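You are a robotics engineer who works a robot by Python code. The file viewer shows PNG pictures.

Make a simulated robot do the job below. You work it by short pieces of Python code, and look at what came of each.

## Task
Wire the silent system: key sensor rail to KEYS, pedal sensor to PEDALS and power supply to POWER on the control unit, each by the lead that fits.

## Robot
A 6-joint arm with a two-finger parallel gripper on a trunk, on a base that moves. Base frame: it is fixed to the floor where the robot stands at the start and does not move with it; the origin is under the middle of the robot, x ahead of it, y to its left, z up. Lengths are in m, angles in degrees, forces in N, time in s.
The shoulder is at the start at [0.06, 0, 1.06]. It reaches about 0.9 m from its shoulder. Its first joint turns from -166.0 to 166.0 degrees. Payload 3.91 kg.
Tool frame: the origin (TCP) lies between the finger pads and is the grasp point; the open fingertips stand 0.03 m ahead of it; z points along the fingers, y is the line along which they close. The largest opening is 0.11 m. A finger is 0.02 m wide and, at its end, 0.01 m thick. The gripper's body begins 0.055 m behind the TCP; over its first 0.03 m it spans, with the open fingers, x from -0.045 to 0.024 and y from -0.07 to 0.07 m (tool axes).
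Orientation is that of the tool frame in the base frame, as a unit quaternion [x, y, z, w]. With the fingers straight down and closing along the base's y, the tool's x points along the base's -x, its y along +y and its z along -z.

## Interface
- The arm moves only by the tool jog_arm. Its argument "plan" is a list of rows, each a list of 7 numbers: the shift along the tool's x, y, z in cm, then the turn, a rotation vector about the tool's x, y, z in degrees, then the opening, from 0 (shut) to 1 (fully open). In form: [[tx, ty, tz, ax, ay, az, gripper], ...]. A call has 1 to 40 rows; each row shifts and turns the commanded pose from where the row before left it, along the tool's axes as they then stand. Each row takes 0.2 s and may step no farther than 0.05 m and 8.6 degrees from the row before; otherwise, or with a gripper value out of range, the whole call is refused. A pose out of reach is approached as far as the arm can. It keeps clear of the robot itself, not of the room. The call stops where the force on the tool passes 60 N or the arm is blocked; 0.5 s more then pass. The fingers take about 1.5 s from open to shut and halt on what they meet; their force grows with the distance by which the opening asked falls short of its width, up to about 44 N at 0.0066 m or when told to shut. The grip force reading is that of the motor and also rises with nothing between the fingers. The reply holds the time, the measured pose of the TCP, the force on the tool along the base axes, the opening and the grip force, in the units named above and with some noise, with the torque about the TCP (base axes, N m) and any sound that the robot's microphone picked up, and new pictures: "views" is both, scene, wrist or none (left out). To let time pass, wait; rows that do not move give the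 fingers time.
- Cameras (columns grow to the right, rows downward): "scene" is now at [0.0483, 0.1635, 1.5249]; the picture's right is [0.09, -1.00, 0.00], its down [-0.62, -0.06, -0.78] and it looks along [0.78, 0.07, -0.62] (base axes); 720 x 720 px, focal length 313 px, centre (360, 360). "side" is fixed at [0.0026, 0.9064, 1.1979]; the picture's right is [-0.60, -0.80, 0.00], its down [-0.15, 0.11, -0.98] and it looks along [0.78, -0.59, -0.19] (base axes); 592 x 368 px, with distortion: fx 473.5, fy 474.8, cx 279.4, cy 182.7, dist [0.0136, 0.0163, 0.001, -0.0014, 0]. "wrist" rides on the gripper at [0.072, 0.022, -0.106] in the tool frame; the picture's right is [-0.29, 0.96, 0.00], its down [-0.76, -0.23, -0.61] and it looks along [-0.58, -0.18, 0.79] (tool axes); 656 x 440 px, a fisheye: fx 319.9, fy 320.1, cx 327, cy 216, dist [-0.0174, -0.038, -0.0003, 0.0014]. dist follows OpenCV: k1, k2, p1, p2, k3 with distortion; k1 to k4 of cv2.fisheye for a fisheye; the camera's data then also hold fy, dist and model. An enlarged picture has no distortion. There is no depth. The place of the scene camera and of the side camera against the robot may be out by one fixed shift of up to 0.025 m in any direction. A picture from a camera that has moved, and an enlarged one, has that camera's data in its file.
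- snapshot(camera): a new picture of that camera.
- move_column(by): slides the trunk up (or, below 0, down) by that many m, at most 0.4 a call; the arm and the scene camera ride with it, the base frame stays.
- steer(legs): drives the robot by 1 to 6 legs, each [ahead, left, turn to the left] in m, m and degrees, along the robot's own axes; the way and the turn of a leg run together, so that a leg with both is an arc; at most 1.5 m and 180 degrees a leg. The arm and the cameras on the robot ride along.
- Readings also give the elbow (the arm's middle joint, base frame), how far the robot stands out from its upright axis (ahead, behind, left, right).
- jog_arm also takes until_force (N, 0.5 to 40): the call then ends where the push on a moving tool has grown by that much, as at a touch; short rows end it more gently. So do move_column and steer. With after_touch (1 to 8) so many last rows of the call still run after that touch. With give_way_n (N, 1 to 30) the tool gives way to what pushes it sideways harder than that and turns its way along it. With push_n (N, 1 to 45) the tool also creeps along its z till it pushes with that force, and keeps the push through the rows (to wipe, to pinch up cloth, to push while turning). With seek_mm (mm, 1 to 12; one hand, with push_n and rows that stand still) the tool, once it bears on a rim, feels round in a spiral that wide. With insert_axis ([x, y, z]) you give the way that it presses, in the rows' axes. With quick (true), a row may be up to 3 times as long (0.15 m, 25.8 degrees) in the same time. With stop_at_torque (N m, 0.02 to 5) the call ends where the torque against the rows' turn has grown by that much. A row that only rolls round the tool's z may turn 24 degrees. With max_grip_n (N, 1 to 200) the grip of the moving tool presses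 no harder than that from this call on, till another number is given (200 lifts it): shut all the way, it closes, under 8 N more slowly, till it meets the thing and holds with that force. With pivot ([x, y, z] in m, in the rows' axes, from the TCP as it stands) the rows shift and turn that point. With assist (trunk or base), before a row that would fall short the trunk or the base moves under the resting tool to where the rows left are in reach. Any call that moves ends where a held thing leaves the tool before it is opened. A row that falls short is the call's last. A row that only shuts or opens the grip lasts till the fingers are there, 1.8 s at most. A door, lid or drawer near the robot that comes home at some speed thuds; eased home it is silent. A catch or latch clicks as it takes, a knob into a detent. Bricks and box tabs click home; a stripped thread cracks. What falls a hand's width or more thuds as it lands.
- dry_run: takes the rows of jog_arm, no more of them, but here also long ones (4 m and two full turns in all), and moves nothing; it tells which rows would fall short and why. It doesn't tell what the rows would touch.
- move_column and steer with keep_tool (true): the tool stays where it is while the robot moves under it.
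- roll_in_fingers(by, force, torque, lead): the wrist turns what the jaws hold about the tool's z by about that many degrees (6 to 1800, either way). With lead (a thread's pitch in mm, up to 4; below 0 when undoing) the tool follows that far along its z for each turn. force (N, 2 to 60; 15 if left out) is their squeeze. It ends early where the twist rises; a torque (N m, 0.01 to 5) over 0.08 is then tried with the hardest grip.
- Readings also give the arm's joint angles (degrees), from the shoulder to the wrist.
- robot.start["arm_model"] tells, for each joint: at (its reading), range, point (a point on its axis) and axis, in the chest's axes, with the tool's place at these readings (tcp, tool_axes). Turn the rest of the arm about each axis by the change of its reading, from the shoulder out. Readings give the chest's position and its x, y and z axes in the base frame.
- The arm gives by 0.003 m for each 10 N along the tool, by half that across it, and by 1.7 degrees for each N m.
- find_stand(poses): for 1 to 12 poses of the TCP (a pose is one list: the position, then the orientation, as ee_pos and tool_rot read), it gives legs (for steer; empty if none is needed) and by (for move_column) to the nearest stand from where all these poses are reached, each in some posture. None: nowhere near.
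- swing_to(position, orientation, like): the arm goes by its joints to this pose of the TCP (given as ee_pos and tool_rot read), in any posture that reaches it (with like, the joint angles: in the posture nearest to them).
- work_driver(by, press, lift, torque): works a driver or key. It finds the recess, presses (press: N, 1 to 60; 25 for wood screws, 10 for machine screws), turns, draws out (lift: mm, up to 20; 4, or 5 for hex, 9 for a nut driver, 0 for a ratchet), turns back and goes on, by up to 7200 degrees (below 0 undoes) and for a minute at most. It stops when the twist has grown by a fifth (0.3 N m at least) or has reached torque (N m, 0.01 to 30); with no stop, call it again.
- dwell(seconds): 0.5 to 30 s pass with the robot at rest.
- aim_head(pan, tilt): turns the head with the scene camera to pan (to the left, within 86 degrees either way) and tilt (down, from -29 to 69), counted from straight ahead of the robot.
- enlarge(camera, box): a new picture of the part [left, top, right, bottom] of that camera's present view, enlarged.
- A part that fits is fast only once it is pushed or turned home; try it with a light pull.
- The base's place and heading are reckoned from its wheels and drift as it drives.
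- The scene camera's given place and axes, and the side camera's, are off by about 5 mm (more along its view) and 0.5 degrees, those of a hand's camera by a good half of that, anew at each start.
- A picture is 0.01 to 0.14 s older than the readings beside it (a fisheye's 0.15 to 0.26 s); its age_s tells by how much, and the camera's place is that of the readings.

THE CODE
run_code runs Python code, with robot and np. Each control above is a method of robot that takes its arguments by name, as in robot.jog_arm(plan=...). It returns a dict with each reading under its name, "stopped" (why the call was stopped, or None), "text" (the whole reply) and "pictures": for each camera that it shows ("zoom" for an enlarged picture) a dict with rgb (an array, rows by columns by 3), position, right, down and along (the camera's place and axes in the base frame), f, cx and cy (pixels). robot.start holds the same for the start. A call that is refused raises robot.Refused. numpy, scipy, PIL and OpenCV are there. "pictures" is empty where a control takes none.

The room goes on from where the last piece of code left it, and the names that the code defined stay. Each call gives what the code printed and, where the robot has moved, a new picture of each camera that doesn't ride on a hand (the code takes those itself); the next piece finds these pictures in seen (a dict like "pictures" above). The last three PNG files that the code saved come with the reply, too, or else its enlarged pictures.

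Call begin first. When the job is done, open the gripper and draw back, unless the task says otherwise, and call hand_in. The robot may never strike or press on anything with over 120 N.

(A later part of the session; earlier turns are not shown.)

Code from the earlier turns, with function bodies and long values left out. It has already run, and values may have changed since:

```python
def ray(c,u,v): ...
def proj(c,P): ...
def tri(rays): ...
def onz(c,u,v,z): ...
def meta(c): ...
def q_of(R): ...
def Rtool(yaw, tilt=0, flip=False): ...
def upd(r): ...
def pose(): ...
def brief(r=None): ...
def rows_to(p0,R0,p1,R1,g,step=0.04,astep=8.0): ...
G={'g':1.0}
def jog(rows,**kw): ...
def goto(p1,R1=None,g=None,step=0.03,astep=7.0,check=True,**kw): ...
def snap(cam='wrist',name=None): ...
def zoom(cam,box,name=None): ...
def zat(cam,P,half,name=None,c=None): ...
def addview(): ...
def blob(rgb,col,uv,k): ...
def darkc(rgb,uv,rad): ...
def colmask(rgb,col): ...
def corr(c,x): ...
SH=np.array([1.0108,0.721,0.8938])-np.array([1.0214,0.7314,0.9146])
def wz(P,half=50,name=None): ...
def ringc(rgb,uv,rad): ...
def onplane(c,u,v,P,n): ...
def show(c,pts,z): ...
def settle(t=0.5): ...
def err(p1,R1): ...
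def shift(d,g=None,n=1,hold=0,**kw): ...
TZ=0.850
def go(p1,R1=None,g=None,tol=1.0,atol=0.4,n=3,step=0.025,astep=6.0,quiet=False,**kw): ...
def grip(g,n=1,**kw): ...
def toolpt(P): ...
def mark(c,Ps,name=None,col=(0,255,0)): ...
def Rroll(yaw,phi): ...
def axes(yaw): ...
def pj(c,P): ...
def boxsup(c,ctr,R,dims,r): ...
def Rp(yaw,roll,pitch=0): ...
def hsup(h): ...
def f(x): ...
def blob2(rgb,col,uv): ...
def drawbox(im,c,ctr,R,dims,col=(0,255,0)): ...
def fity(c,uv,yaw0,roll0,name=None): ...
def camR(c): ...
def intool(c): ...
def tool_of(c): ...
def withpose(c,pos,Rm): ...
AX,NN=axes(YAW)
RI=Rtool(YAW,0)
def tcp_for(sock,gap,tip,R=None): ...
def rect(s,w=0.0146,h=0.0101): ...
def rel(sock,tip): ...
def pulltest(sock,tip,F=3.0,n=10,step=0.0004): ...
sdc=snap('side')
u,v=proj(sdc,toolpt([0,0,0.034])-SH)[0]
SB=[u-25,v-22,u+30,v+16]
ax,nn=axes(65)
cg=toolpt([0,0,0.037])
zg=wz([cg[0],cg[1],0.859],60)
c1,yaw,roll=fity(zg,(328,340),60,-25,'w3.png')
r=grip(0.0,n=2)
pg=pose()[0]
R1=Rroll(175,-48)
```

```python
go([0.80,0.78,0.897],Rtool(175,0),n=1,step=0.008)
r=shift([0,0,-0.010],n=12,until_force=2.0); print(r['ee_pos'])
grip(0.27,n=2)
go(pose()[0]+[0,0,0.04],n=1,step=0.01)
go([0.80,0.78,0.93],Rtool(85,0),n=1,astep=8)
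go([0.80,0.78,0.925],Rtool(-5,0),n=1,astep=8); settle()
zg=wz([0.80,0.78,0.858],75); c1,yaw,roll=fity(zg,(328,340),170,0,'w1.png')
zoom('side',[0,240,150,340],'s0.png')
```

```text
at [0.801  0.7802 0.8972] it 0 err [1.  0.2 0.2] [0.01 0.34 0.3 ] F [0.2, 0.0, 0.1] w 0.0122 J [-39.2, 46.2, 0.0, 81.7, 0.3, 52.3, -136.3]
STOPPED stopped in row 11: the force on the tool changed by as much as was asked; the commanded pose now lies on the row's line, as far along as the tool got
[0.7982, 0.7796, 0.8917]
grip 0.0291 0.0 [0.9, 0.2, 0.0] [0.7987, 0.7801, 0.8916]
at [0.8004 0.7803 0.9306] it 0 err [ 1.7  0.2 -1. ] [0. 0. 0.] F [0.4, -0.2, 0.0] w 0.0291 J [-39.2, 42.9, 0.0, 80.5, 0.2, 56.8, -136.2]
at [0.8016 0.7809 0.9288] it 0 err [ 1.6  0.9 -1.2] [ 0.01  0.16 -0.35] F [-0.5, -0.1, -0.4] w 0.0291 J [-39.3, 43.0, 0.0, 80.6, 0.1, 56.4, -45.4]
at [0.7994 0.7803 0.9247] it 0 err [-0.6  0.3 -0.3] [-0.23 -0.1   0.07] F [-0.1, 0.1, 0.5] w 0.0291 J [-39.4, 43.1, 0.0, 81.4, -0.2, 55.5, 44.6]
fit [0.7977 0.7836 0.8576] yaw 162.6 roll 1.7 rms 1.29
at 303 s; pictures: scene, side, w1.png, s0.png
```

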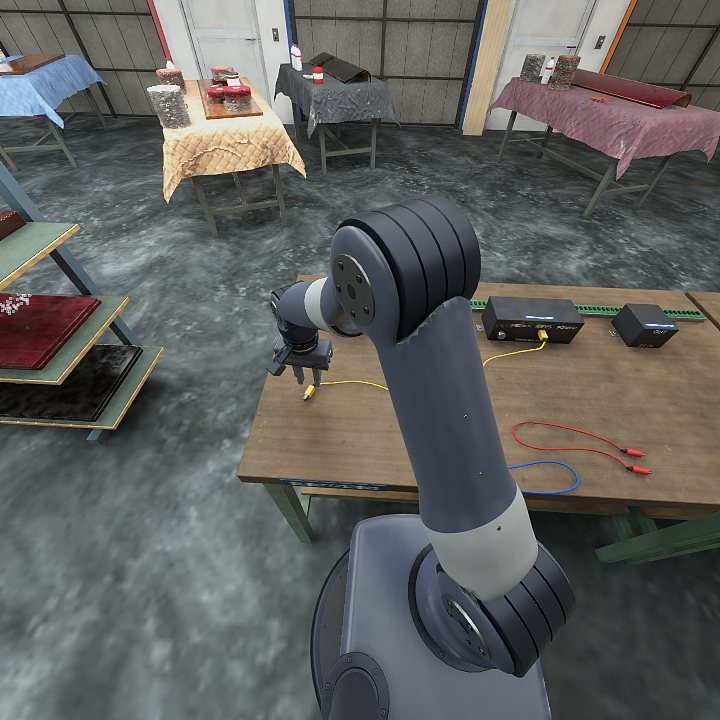

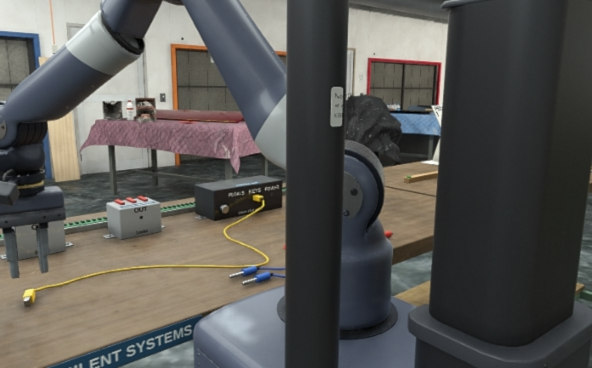

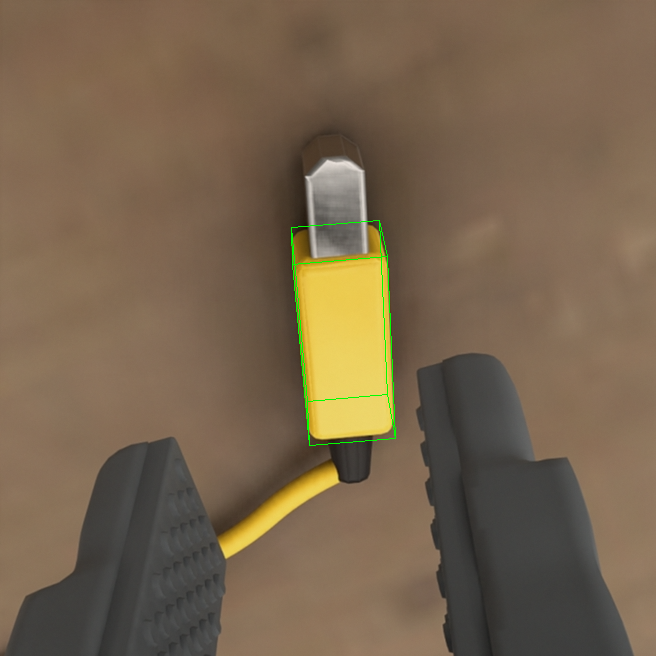

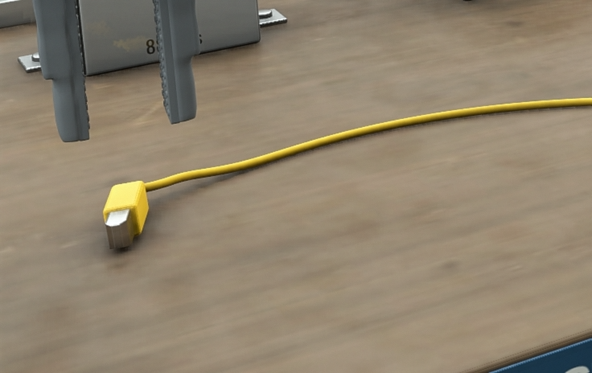

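```python
go([c1[0],c1[1],0.905],Rtool(yaw-180,0),g=0.27,n=1,step=0.01)
go([c1[0]-0.001,c1[1],0.8908],Rtool(yaw-180,0),step=0.005,tol=0.9,n=4)
r=grip(0.0,max_grip_n=15); r=grip(0.0,n=2); pg=pose()[0]
go(pg+[0,0,0.03],step=0.008,n=1)
R1=Rroll(0,48)
go([0.795,0.755,0.92],R1,n=1,step=0.015,astep=4)
go([0.795,0.755,0.890],R1,n=2,step=0.008,astep=4)
r=shift([0,0,-0.014],n=20,until_force=2.5); r=settle(); print(r['ee_pos'],r['mean force'],r['grip_width'])
sdc=snap('side'); u,v=proj(sdc,toolpt([0,0,0.034])-SH)[0]; print(u,v); SB=[max(0,u-25),v-25,max(0,u-25)+65,v+20]
zoom('side',SB,'s0.png')
G['g']=0.143
r=jog([[0,0.07,0,0,0,0,0.143],[0,0,0,0,0,0,0.143],[0,0,0,0,0,0,0.143]]); print(r['ee_pos'],r['grip_width'],r['wrist_force'])
zoom('side',SB,'s1.png')
wz(toolpt([0,0,0.035]),65,'w2.png')
```

```text
at [0.7968 0.7821 0.9058] it 0 err [-0.9 -1.5  0.8] [ 0.23 -0.03  0.12] F [0.2, 0.2, 0.1] w 0.0291 J [-39.6, 45.1, 0.0, 82.0, 0.2, 52.6, 56.8]
at [0.7973 0.7838 0.891 ] it 2 err [0.6 0.2 0.2] [ 0.11 -0.02 -0.35] F [0.5, -1.1, -0.3] w 0.0291 J [-39.8, 46.6, 0.0, 82.2, 0.1, 51.0, 57.5]
grip 0.0121 14.6 [-1.9, 0.0, 3.0] [0.7973, 0.7834, 0.8911]
grip 0.0121 14.6 [-1.0, -0.2, 2.5] [0.7975, 0.7835, 0.8911]
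at [0.7964 0.7826 0.9225] it 0 err [-1.1 -0.9  1.4] [ 0.13  0.1  -0.  ] F [-0.8, -0.1, -0.4] w 0.0121 J [-39.6, 43.5, 0.0, 81.4, 0.3, 55.1, 57.2]
at [0.7958 0.7554 0.9188] it 0 err [ 0.8  0.4 -1.2] [-0.46  0.1   0.05] F [0.1, 0.3, -0.1] w 0.0121 J [-19.7, 42.7, 0.0, 101.6, 74.6, 46.3, -40.5]
at [0.7952 0.7549 0.8909] it 1 err [ 0.2 -0.1  0.9] [ 0.05 -0.3   0.12] F [-0.3, 0.4, 0.4] w 0.0121 J [-19.6, 46.9, 0.0, 101.7, 79.4, 45.5, -47.2]
STOPPED stopped in row 12: the force on the tool changed by as much as was asked; the commanded pose now lies on the row's line, as far along as the tool got
[0.7952, 0.7543, 0.8826] [0.22, 0.06, 0.43] 0.0121
31.598914857295966 294.5359248550872
[0.7954, 0.7553, 0.8848] 0.0159 [-1.4, -1.7, 2.8]
at 320 s; pictures: scene, side, s0.png, s1.png, w2.png
```

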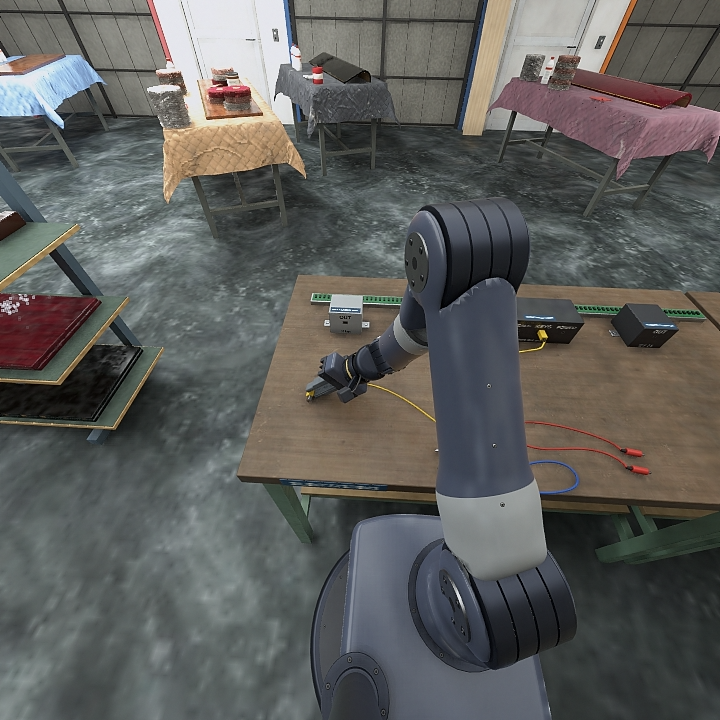

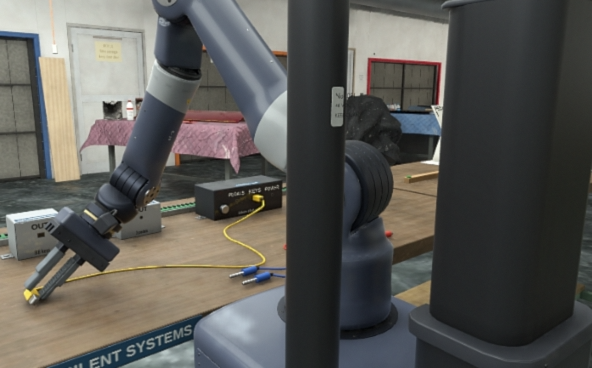

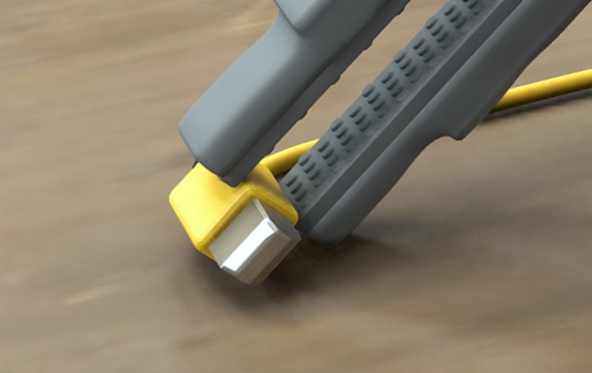

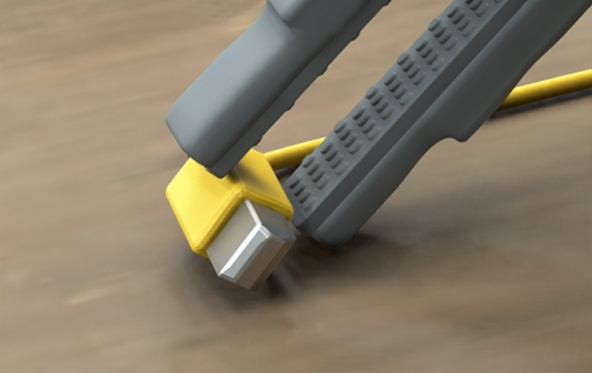

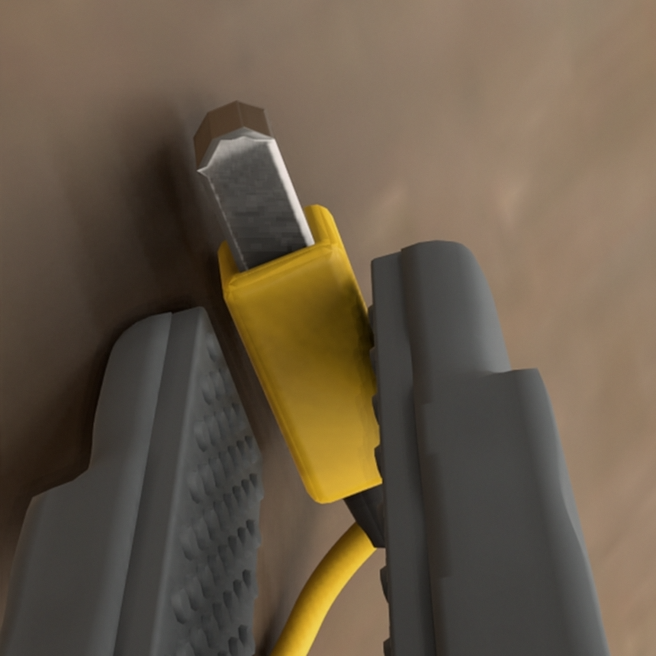

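```python
cg=toolpt([0,0,0.037])
r=shift([0,-0.022,0.000],n=10,hold=2); print(r['ee_pos'],r['grip_width'],r['wrist_force'],r['stopped'])
zoom('side',SB,'s1.png')
go(pose()[0]+[0,0,0.04],n=1,step=0.015)
go([cg[0],cg[1],0.925],Rtool(0,0),g=0.35,n=1,step=0.015); settle()
zg=wz([cg[0],cg[1],0.859],60); c1,yaw,roll=fity(zg,(328,340),175,-45,'w3.png')
```

```text
[0.795, 0.7325, 0.8839] 0.016 [0.0, -0.7, -0.7] None
at [0.7951 0.7334 0.9229] it 0 err [ 0.1  0.9 -1. ] [-0.11 -0.05  0.1 ] F [0.1, -0.2, 0.2] w 0.016 J [-16.6, 41.6, 0.0, 103.3, 73.7, 47.9, -42.6]
at [0.7958 0.7834 0.9263] it 0 err [0.3 0.6 1.3] [ 0.11  0.23 -0.23] F [-0.2, -0.6, -0.4] w 0.0384 J [-39.7, 43.1, 0.0, 81.2, 0.4, 55.7, 39.6]
fit [0.8011 0.775  0.8592] yaw 178.6 roll -42.4 rms 3.51
at 327 s; pictures: scene, side, s1.png, w3.png
```

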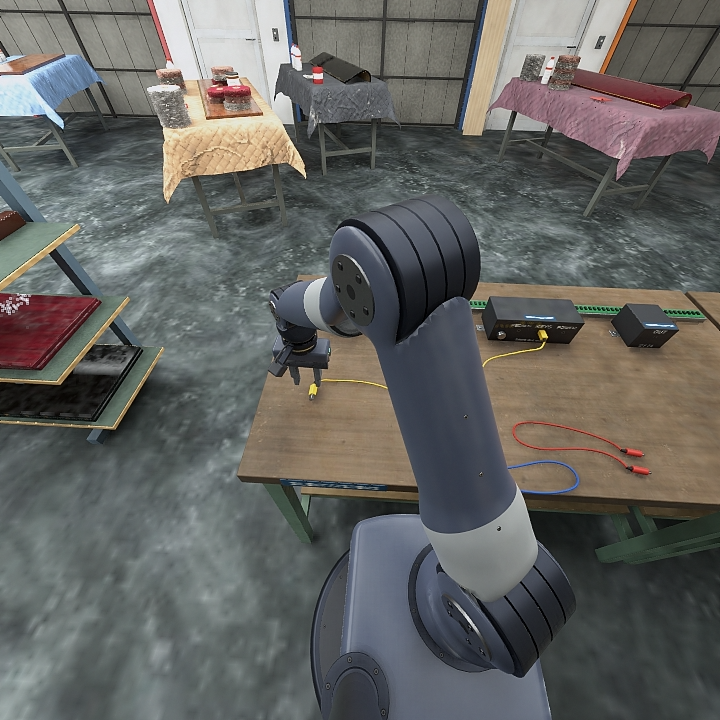

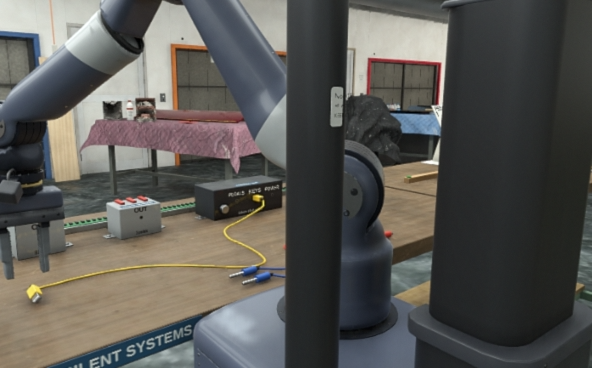

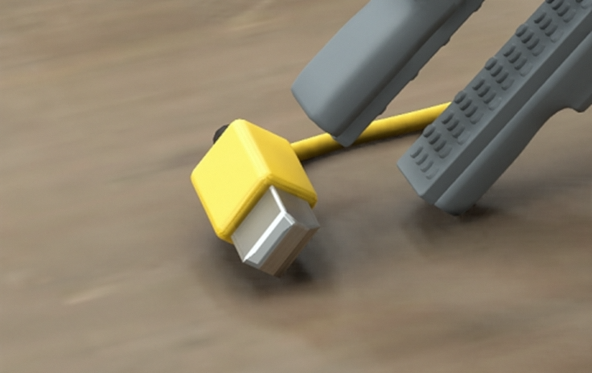

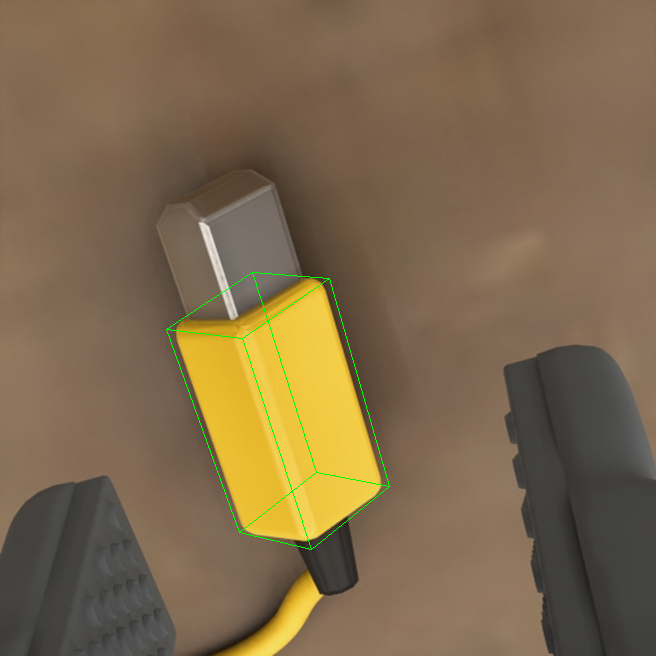

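```python
ax,nn=axes(yaw)
st=c1-nn*0.026+ax*0.001
go([st[0],st[1],0.92],Rtool(yaw-180,0),g=0.0,n=1); grip(0.0)
go([st[0],st[1],0.8965],Rtool(yaw-180,0),step=0.01,n=3,tol=0.9)
r=shift(nn*0.022,n=10,hold=2,until_force=6); print(r['ee_pos'],r['wrist_force'])
zoom('side',SB,'s0.png')
r=shift(nn*0.007+[0,0,-0.002],n=5,hold=1,until_force=6); print(r['ee_pos'],r['wrist_force'])
r=shift([0,0,-0.005],n=8,until_force=3); print(r['ee_pos'],r['wrist_force'])
zoom('side',SB,'s1.png')
wz(toolpt([0,0,0.032]),65,'w2.png')
```

```text
at [0.801  0.8019 0.9203] it 0 err [0.3 0.9 0.3] [-0.11  0.12  0.05] F [0.4, -0.1, 0.0] w 0.0225 J [-41.2, 45.5, 0.0, 77.9, 0.0, 56.7, 42.6]
grip 0.0051 0.2 [-0.5, -0.9, 0.3] [0.8012, 0.802, 0.9206]
at [0.8002 0.8012 0.8966] it 2 err [-0.5  0.2  0.1] [-0.12 -0.23 -0.06] F [-0.2, -0.1, 0.4] w 0.0002 J [-41.2, 47.9, 0.0, 78.6, -0.2, 53.4, 42.8]
[0.7986, 0.7784, 0.8967] [0.1, 0.7, -0.8]
[0.7992, 0.7728, 0.8956] [-0.7, -0.6, 1.2]
STOPPED stopped in row 7: the force on the tool changed by as much as was asked; the commanded pose now lies on the row's line, as far along as the tool got
[0.7991, 0.7708, 0.8925] [-0.3, -0.4, 1.7]
at 337 s; pictures: scene, side, s0.png, s1.png, w2.png
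```

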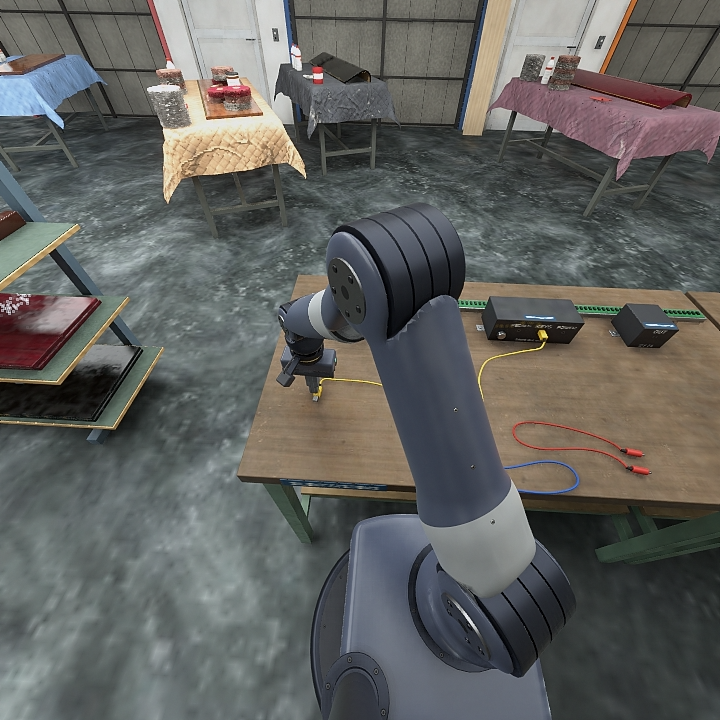

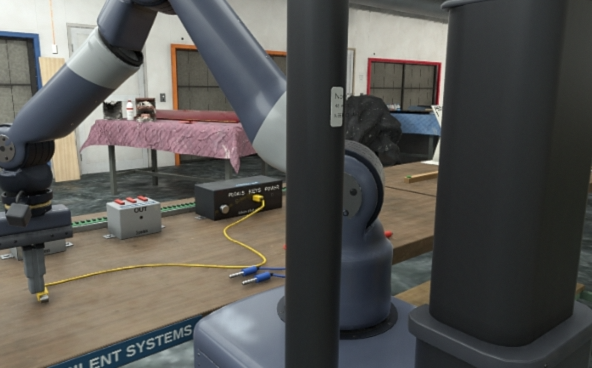

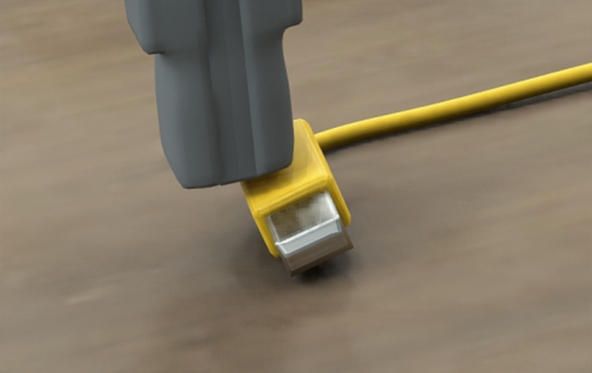

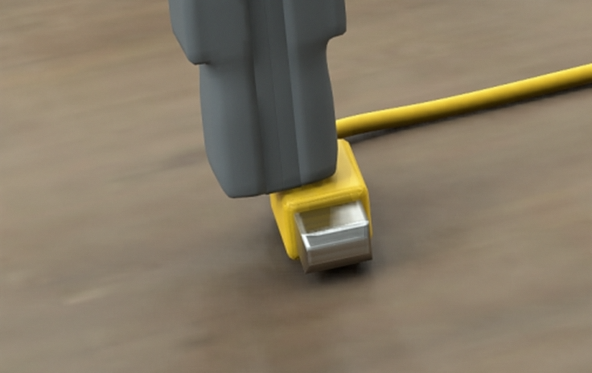

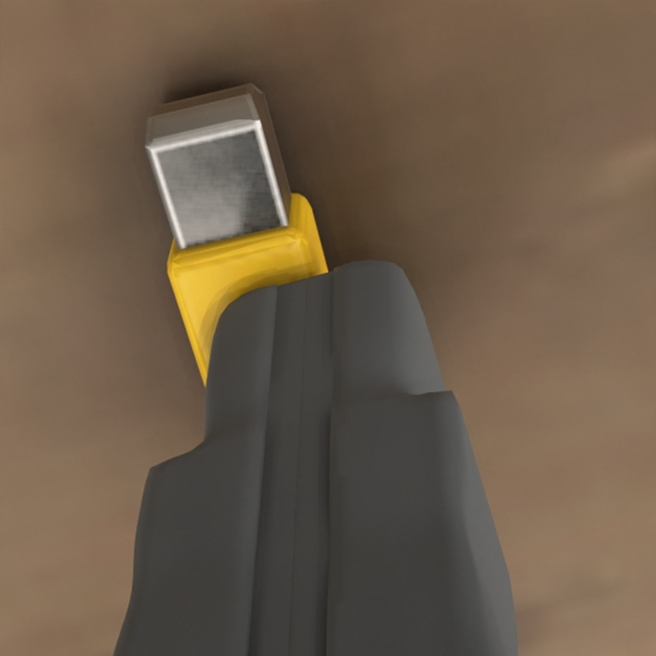

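```python
cg=toolpt([0,-0.002,0.035])
shift([0,0,0.008],n=8); go(pose()[0]+[0,0,0.025],n=1,step=0.01)
zoom('side',SB,'s1.png')
go([cg[0],cg[1],0.93],Rtool(90,0),g=0.35,n=1,astep=8)
go([cg[0],cg[1],0.925],Rtool(178,0),n=1,astep=8); settle()
zg=wz([cg[0],cg[1],0.859],60); c1,yaw,roll=fity(zg,(328,340),178,-60,'w3.png')
```

```text
at [0.7989 0.7719 0.9268] it 0 err [-1.   0.3  0.6] [0. 0. 0.] F [-0.6, 0.3, -0.5] w 0.0002 J [-38.8, 42.3, 0.0, 82.5, -0.2, 55.0, 40.3]
at [0.7996 0.7686 0.9296] it 0 err [ 0.4 -0.1 -0.4] [0.   0.32 0.16] F [0.0, -0.4, -0.2] w 0.0383 J [-38.2, 42.0, 0.0, 82.5, 0.2, 55.7, -52.1]
at [0.7999 0.7681 0.9254] it 0 err [ 0.7 -0.6  0.4] [0.46 0.22 0.05] F [0.7, -0.2, -0.1] w 0.0383 J [-38.1, 42.4, 0.0, 82.8, 0.6, 54.8, -140.3]
fit [0.7989 0.7661 0.8572] yaw 176.1 roll -83.1 rms 1.49
at 346 s; pictures: scene, side, s1.png, w3.png
```

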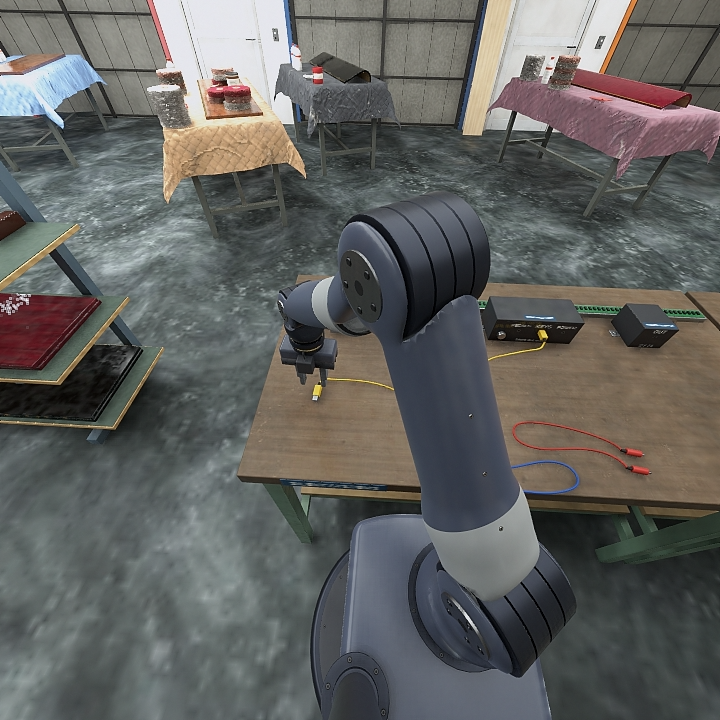

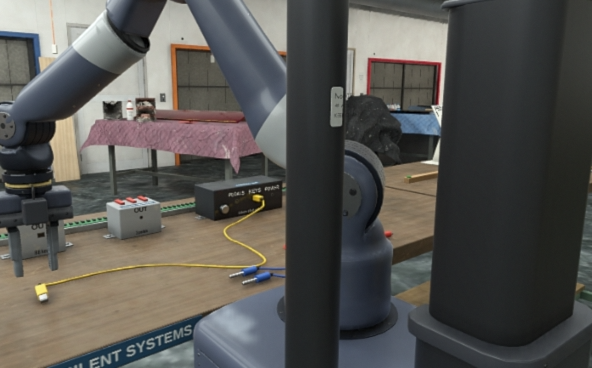

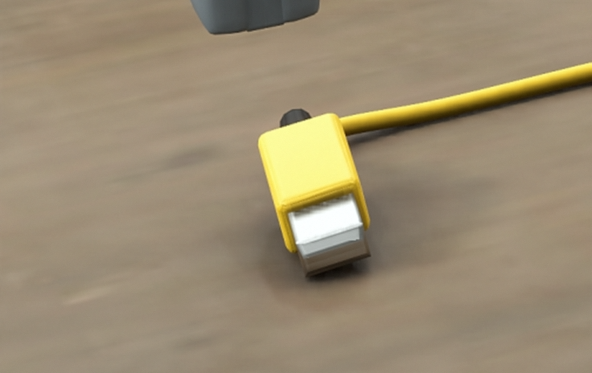

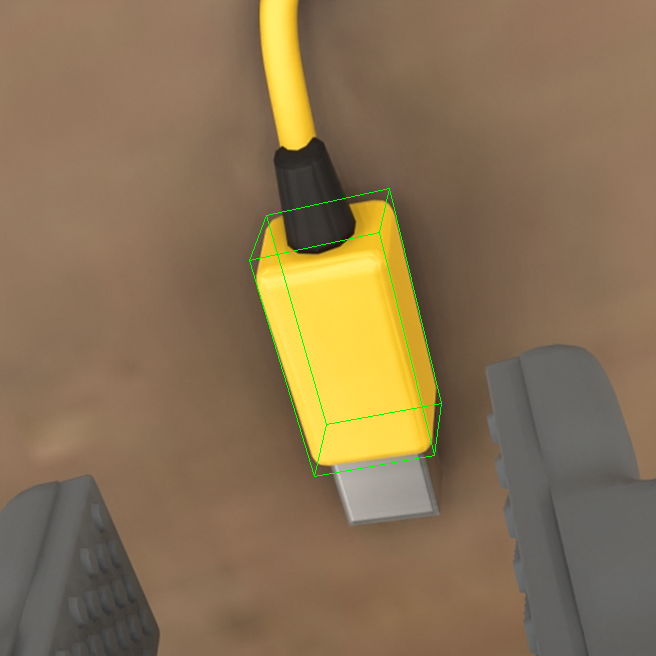

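```python
ax,nn=axes(yaw); gp=c1-ax*0.003
go([gp[0],gp[1],0.905],Rtool(yaw,0),g=0.26,n=1,step=0.01)
go([gp[0],gp[1],0.888],Rtool(yaw,0),step=0.005,tol=0.9,n=3)
r=grip(0.0,max_grip_n=12); r=grip(0.0,n=2)
zoom('side',SB,'s0.png')
r=grip(0.0,n=3,max_grip_n=4)
r=shift([0,0,-0.008],n=10,hold=2,until_force=14); print(r['ee_pos'],r['wrist_force'],r['grip_width'],r['grasp_force'])
zoom('side',SB,'s1.png')
wz(toolpt([0,0,0.025]),60,'w1.png')
```

```text
at [0.8024 0.7667 0.9054] it 0 err [0.5 0.8 0.4] [-0.12 -0.11  0.12] F [-0.6, -1.0, 0.4] w 0.0289 J [-38.0, 44.4, 0.0, 83.4, -0.1, 52.1, -138.1]
at [0.8012 0.7651 0.8869] it 2 err [-0.7 -0.8 -1.1] [ 0.34 -0.01  0.12] F [-0.3, -0.8, 0.4] w 0.0289 J [-37.7, 46.2, 0.0, 84.0, 0.3, 49.6, -138.7]
grip 0.0142 10.5 [-0.2, -0.2, 0.1] [0.8013, 0.7657, 0.889]
grip 0.0142 11.1 [0.0, 0.6, -0.6] [0.8013, 0.7655, 0.8891]
grip 0.0148 5.7 [-0.3, 0.4, 0.9] [0.8007, 0.7657, 0.8874]
[0.8031, 0.7649, 0.8816] [0.4, 0.9, 6.1] 0.0149 6.4
at 356 s; pictures: scene, side, s0.png, s1.png, w1.png
```

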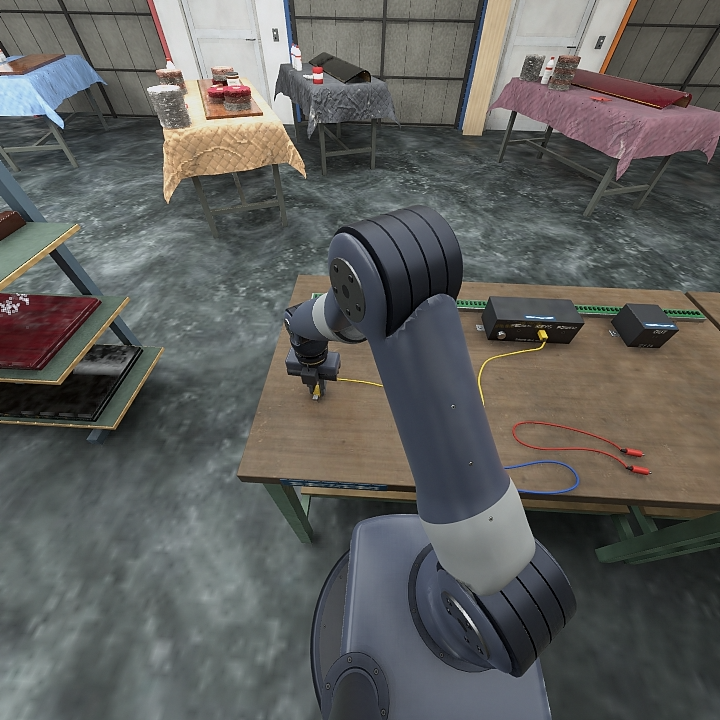

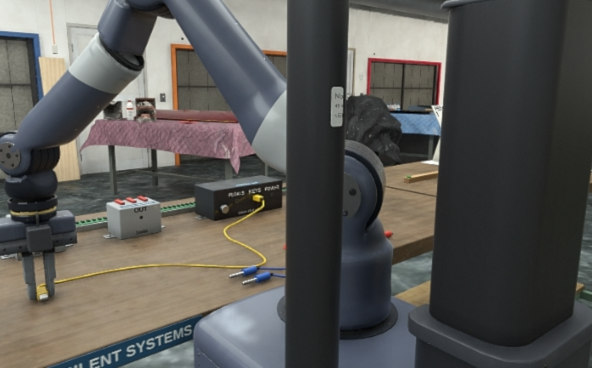

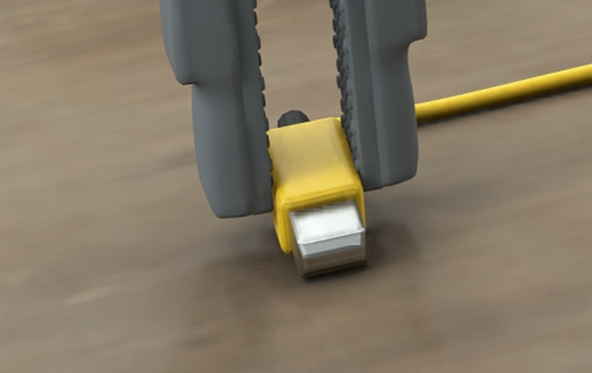

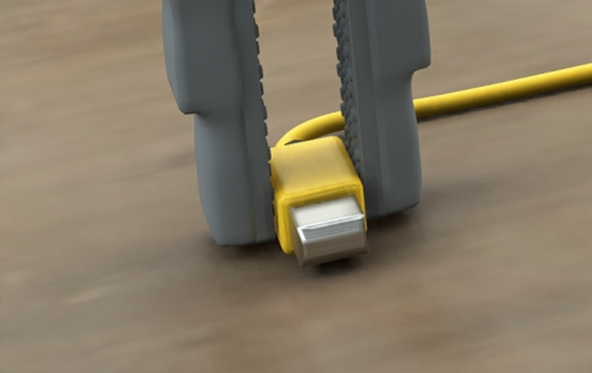

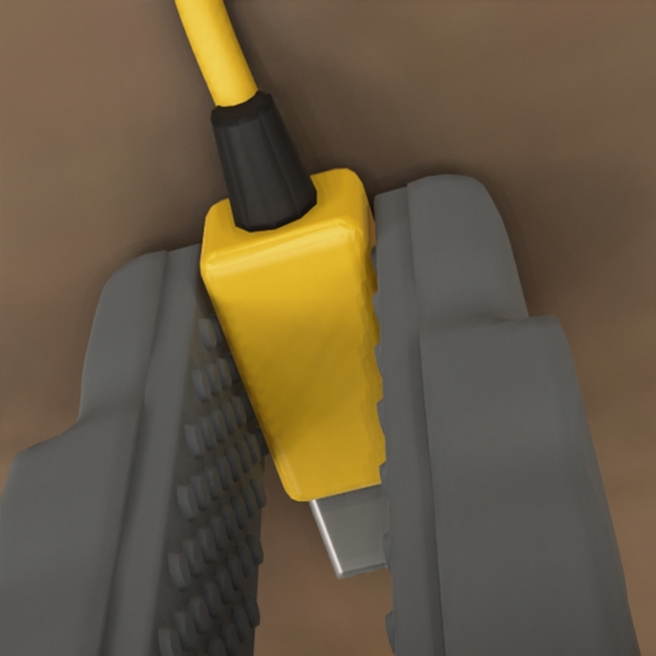

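```python
r=grip(0.0,n=3,max_grip_n=200); pg,Rg=pose()
go(pg+[0,0,0.04],n=1,step=0.008)
go([0.86,0.74,0.935],Rtool(80,0),n=1,step=0.01,astep=5); settle()
zat('side',toolpt([-0.005,0,0.02])-SH,25,'s0.png')
zj=wz(toolpt([0,0,0.025]),60,'w1.png')
t=intool(zj); zt_=pg[2]-TZ-0.013; print(zt_)
sock=np.array([1.0105,0.7205,0.8947])
go([0.93,0.715,0.93],RI,n=1,step=0.01,astep=5); settle()
```

```text
grip 0.0139 43.9 [-0.4, 0.9, 5.5] [0.8031, 0.7648, 0.8815]
at [0.8033 0.7645 0.9202] it 0 err [ 0.2 -0.3 -1.3] [ 0.    0.11 -0.  ] F [-0.9, 0.1, 0.4] w 0.0139 J [-37.7, 42.8, 0.0, 83.1, -0.1, 53.9, -138.4]
at [0.8588 0.7418 0.9341] it 0 err [-1.2  1.8 -0.9] [-0.22  0.26 -0.23] F [-0.5, 0.1, -1.0] w 0.0139 J [-31.8, 45.7, 0.0, 74.7, 0.1, 59.8, -48.1]
0.018499999999999975
at [0.9285 0.7125 0.9297] it 0 err [-1.5 -2.5 -0.3] [ 0.46 -0.11  0.13] F [-0.3, -0.7, -0.5] w 0.0139 J [-25.5, 52.2, 0.0, 63.0, 0.4, 64.5, 23.6]
at 368 s; pictures: scene, side, s0.png, w1.png
```

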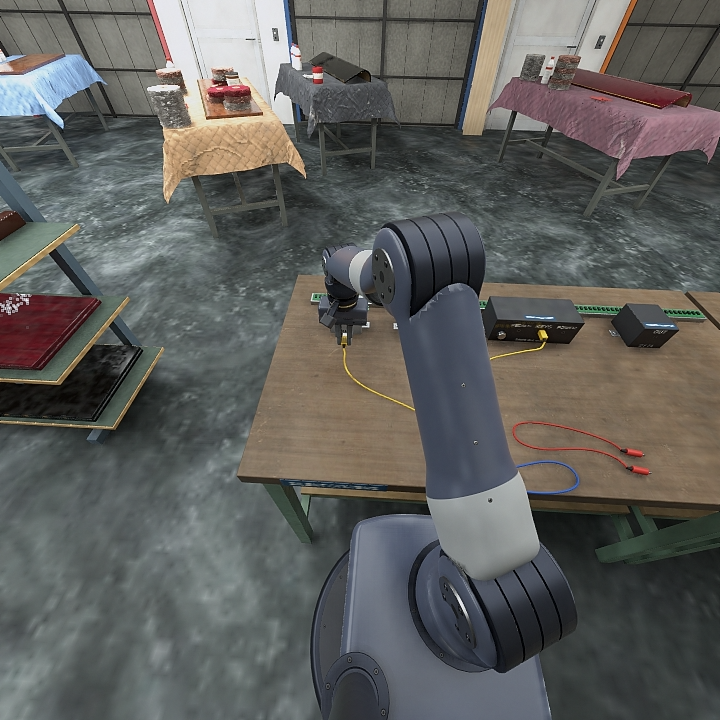

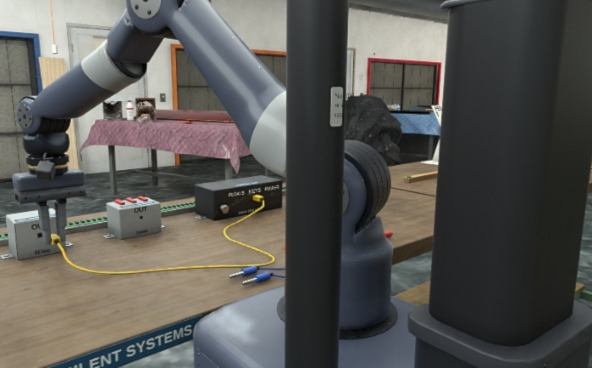

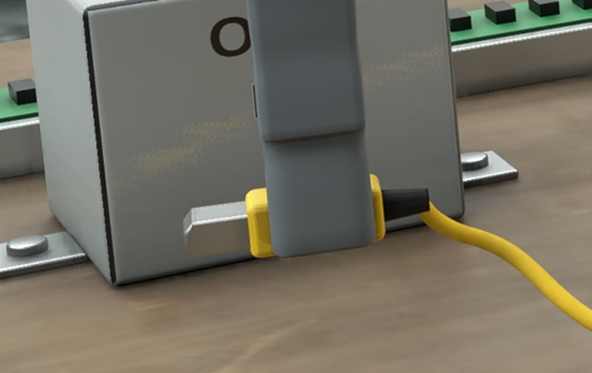

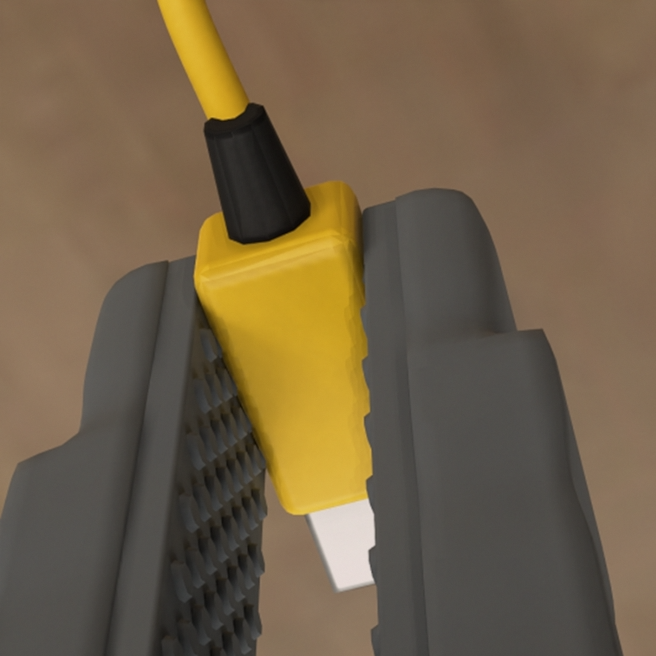

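```python
tip=np.array([-0.026,0.0002,0.0250])
go(tcp_for(sock,0.022,tip),RI,n=1,step=0.01)
go(tcp_for(sock,0.008,tip),RI,n=3,step=0.005,tol=0.8); settle()
zk2=wz(toolpt([-0.025,0,0.025]),45); mark(zk2,rect(sock),'w2.png'); print(pj(zk2,np.array(rect(sock)))[0])
zat('side',sock-SH,25,'s0.png')
```

```text
at [0.9628 0.7206 0.9198] it 0 err [0.3 1.7 0.1] [-0.23 -0.    0.13] F [-0.3, 0.3, -0.3] w 0.0139 J [-24.9, 58.1, 0.0, 53.4, -0.1, 68.5, 23.2]
at [0.9756 0.7188 0.921 ] it 2 err [-0.9 -0.5  1.3] [-0.22 -0.35  0.02] F [0.0, 0.6, 0.7] w 0.0139 J [-24.3, 59.9, 0.0, 50.0, -0.3, 69.9, 22.6]
[[272.7386 396.6286]
 [274.8437 479.9628]
 [453.5328 354.1849]
 [464.1711 436.7491]]
at 372 s; pictures: scene, side, w2.png, s0.png
```

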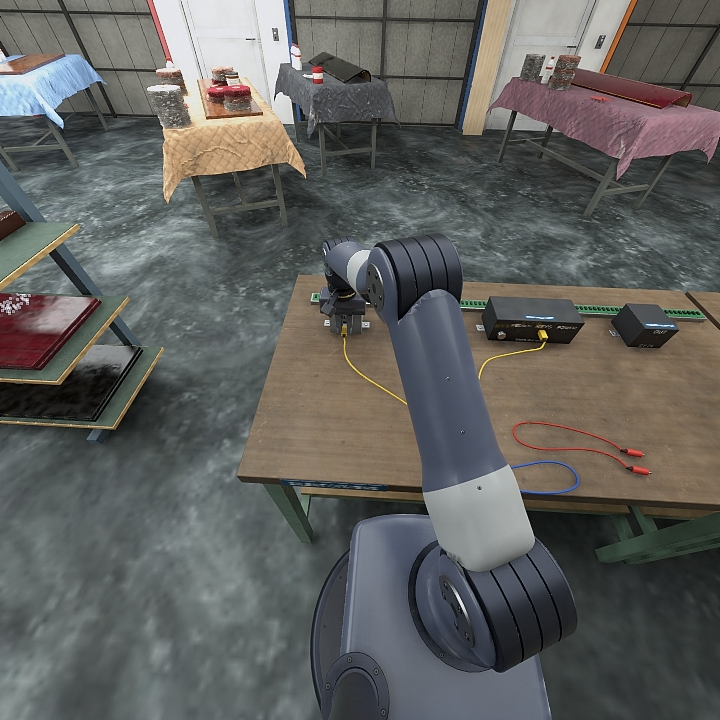

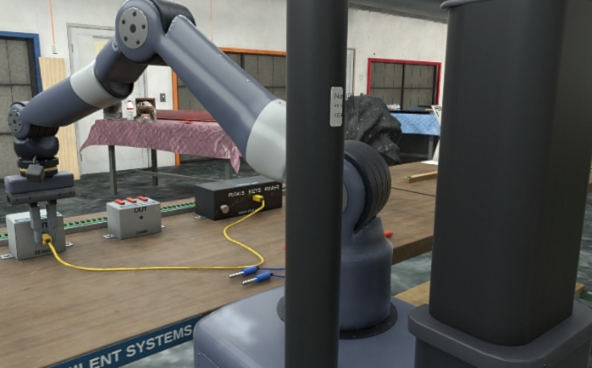

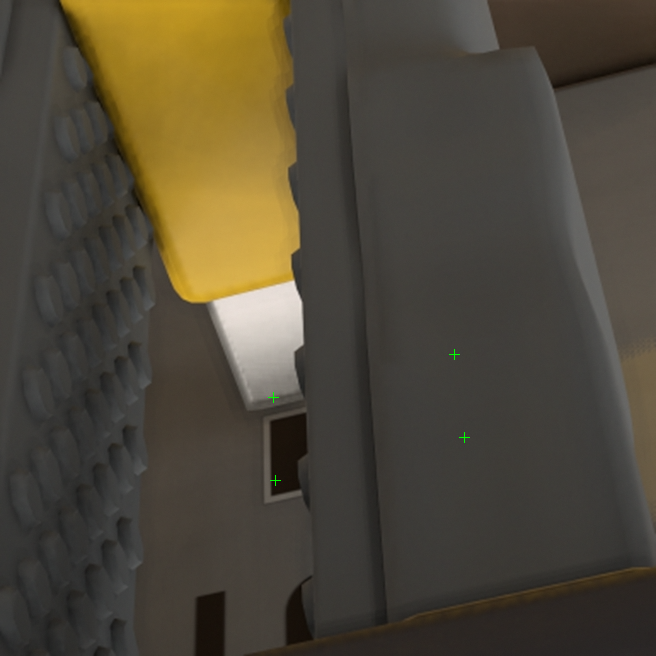

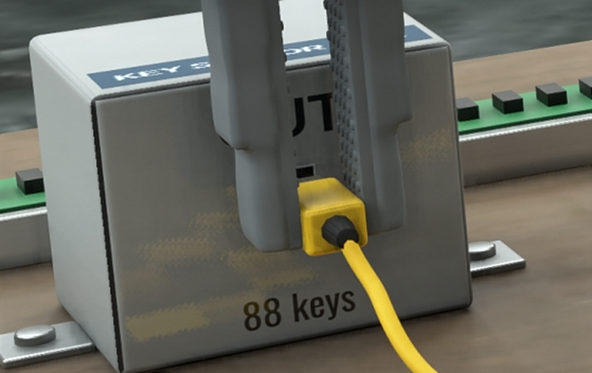

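```python
pc,Rc=tool_of(zk2); print('tool by camera',pc,'reading',pose()[0])
cor=onz(zk2,265.5,501,0.8947+0.00505); sm=cor+NN*0.0073-np.array([0,0,0.00505]); print('socket seen',sm)
pm=(pc+pose()[0])/2
d=sm-(pc+Rc@tip); dz=0.8947-(pm+Rc@tip)[2]; print('socket - tip',d@AX,d@NN,d[2],dz)
shift(NN*(d@NN)+np.array([0,0,dz]),hold=1)
def creep(sock,tip,n=10,F=4):
    for i in range(n):
        r=shift(AX*0.002,n=2,hold=2,until_force=F)
        print(rel(sock,tip),r.get('mean force',r['wrist_force']),r['stopped'] and 'stop',r.get('heard'))
        if r['stopped'] or np.linalg.norm(r.get('mean force',r['wrist_force']))>F-1: break
creep(sock,tip,8)
zk3=wz(toolpt([-0.02,0,0.025]),45,'w2.png')
zat('side',sock-SH,25,'s0.png')
```

```text
tool by camera [0.9784 0.718  0.9211] reading [0.9756 0.7188 0.921 ]
socket seen [1.0123 0.7193 0.8947]
socket - tip 0.00791251779637573 0.000192237764927573 -0.0014429550917099965 -0.0014175278702198701
[-4.2 -1.1  1.3] [0.35, -0.13, 0.01] None None
[-4.7 -0.1 -0.3] [0.12, 0.18, -0.31] None None
[-2.8 -1.4 -0.6] [-0.3, 0.15, -0.16] None None
STOPPED stopped in row 3: the force on the tool changed by as much as was asked; the commanded pose now lies on the row's line, as far along as the tool got
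[-0.1  0.1 -0.5] [0.7, -0.7, 1.6] stop None
at 377 s; pictures: scene, side, w2.png, s0.png
```

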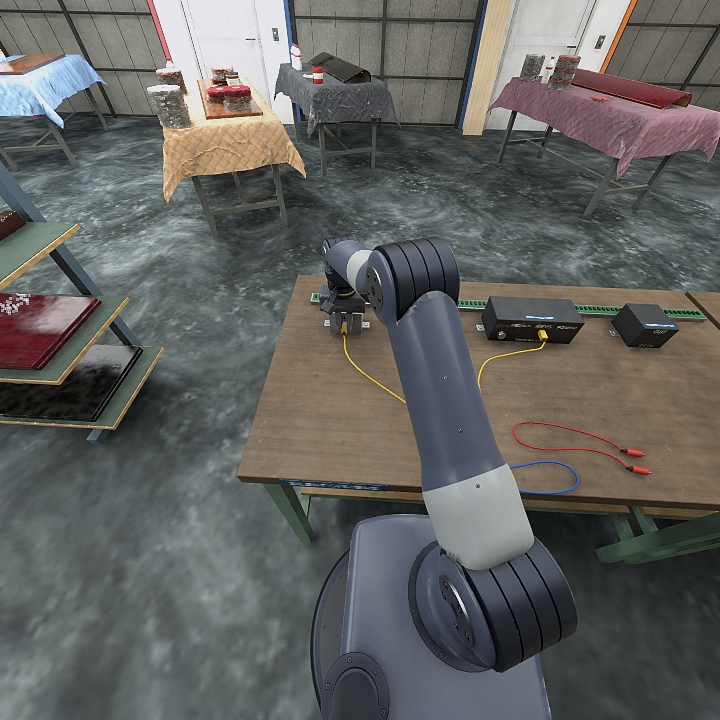

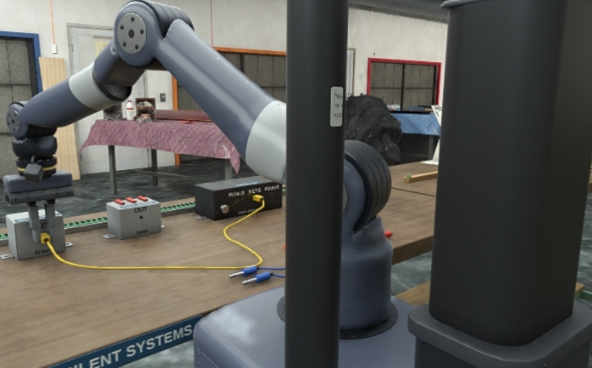

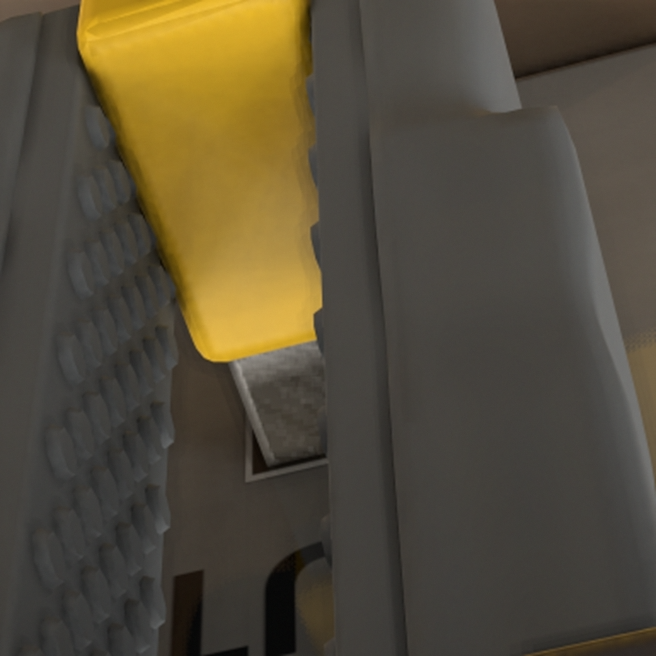

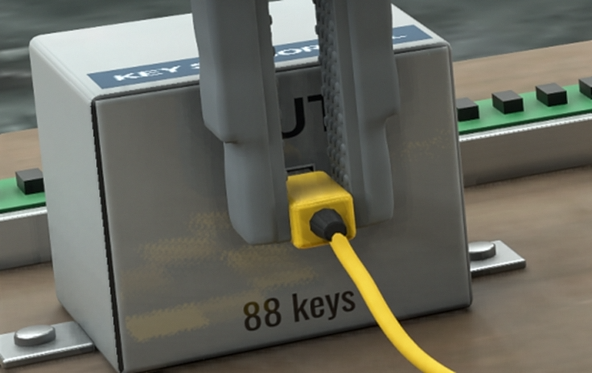

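```python
def push(sock,tip,n=16,F=16,step=0.001):
    for i in range(n):
        r=shift(AX*step,hold=2); f=np.array(r['mean force'])
        print(rel(sock,tip),f,r['stopped'] and 'stop',r.get('heard'))
        if r['stopped'] or -f@AX>F or np.linalg.norm(f-AX*(f@AX))>12: break
shift(-NN*0.0004)
push(sock,tip,18,15)
zk3=wz(toolpt([-0.02,0,0.025]),45,'w2.png')
```

```text
[ 1.  -0.2  0.7] [-0.34 -0.04  1.29] None None
[1.6 0.  0.8] [-1.61  0.37  0.62] None None
[2.  0.2 0.8] [-2.4   0.94  0.35] None None
[ 3.  -0.3  0.9] [-3.9   1.93  0.37] None None
[ 3.4 -0.2  0.8] [-4.63  2.88 -0.37] None None
[4.5 0.4 0.6] [-4.05  2.74 -0.39] None None
[ 4.9 -0.2  0.3] [-5.97  2.2  -0.3 ] None None
[ 5.3 -0.2  0.3] [-6.94  2.5   0.59] None None
[5.1 0.4 1.1] [-7.54  0.8   0.6 ] None None
[ 5.4 -0.2  0.8] [-9.6   0.1   1.78] None None
[ 7.4 -0.3  1. ] [-11.6   -0.33   1.5 ] None None
[ 8.8 -0.   1.2] [-9.21 -0.72  2.51] None None
[10.2  0.4  0.2] [-8.84 -0.86  2.75] None snap
[11.2  0.2  0.6] [-8.74  1.3   2.73] None None
[11.1 -0.1  0.4] [-9.88  0.17  2.72] None None
[11.1 -0.2  0.4] [-12.46  -0.85   2.98] None None
[11.1 -0.2  0.4] [-12.79  -0.53   2.9 ] None None
[11.1 -0.2  0.3] [-15.51  -1.35   3.19] None None
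at 390 s; pictures: scene, side, w2.png
```

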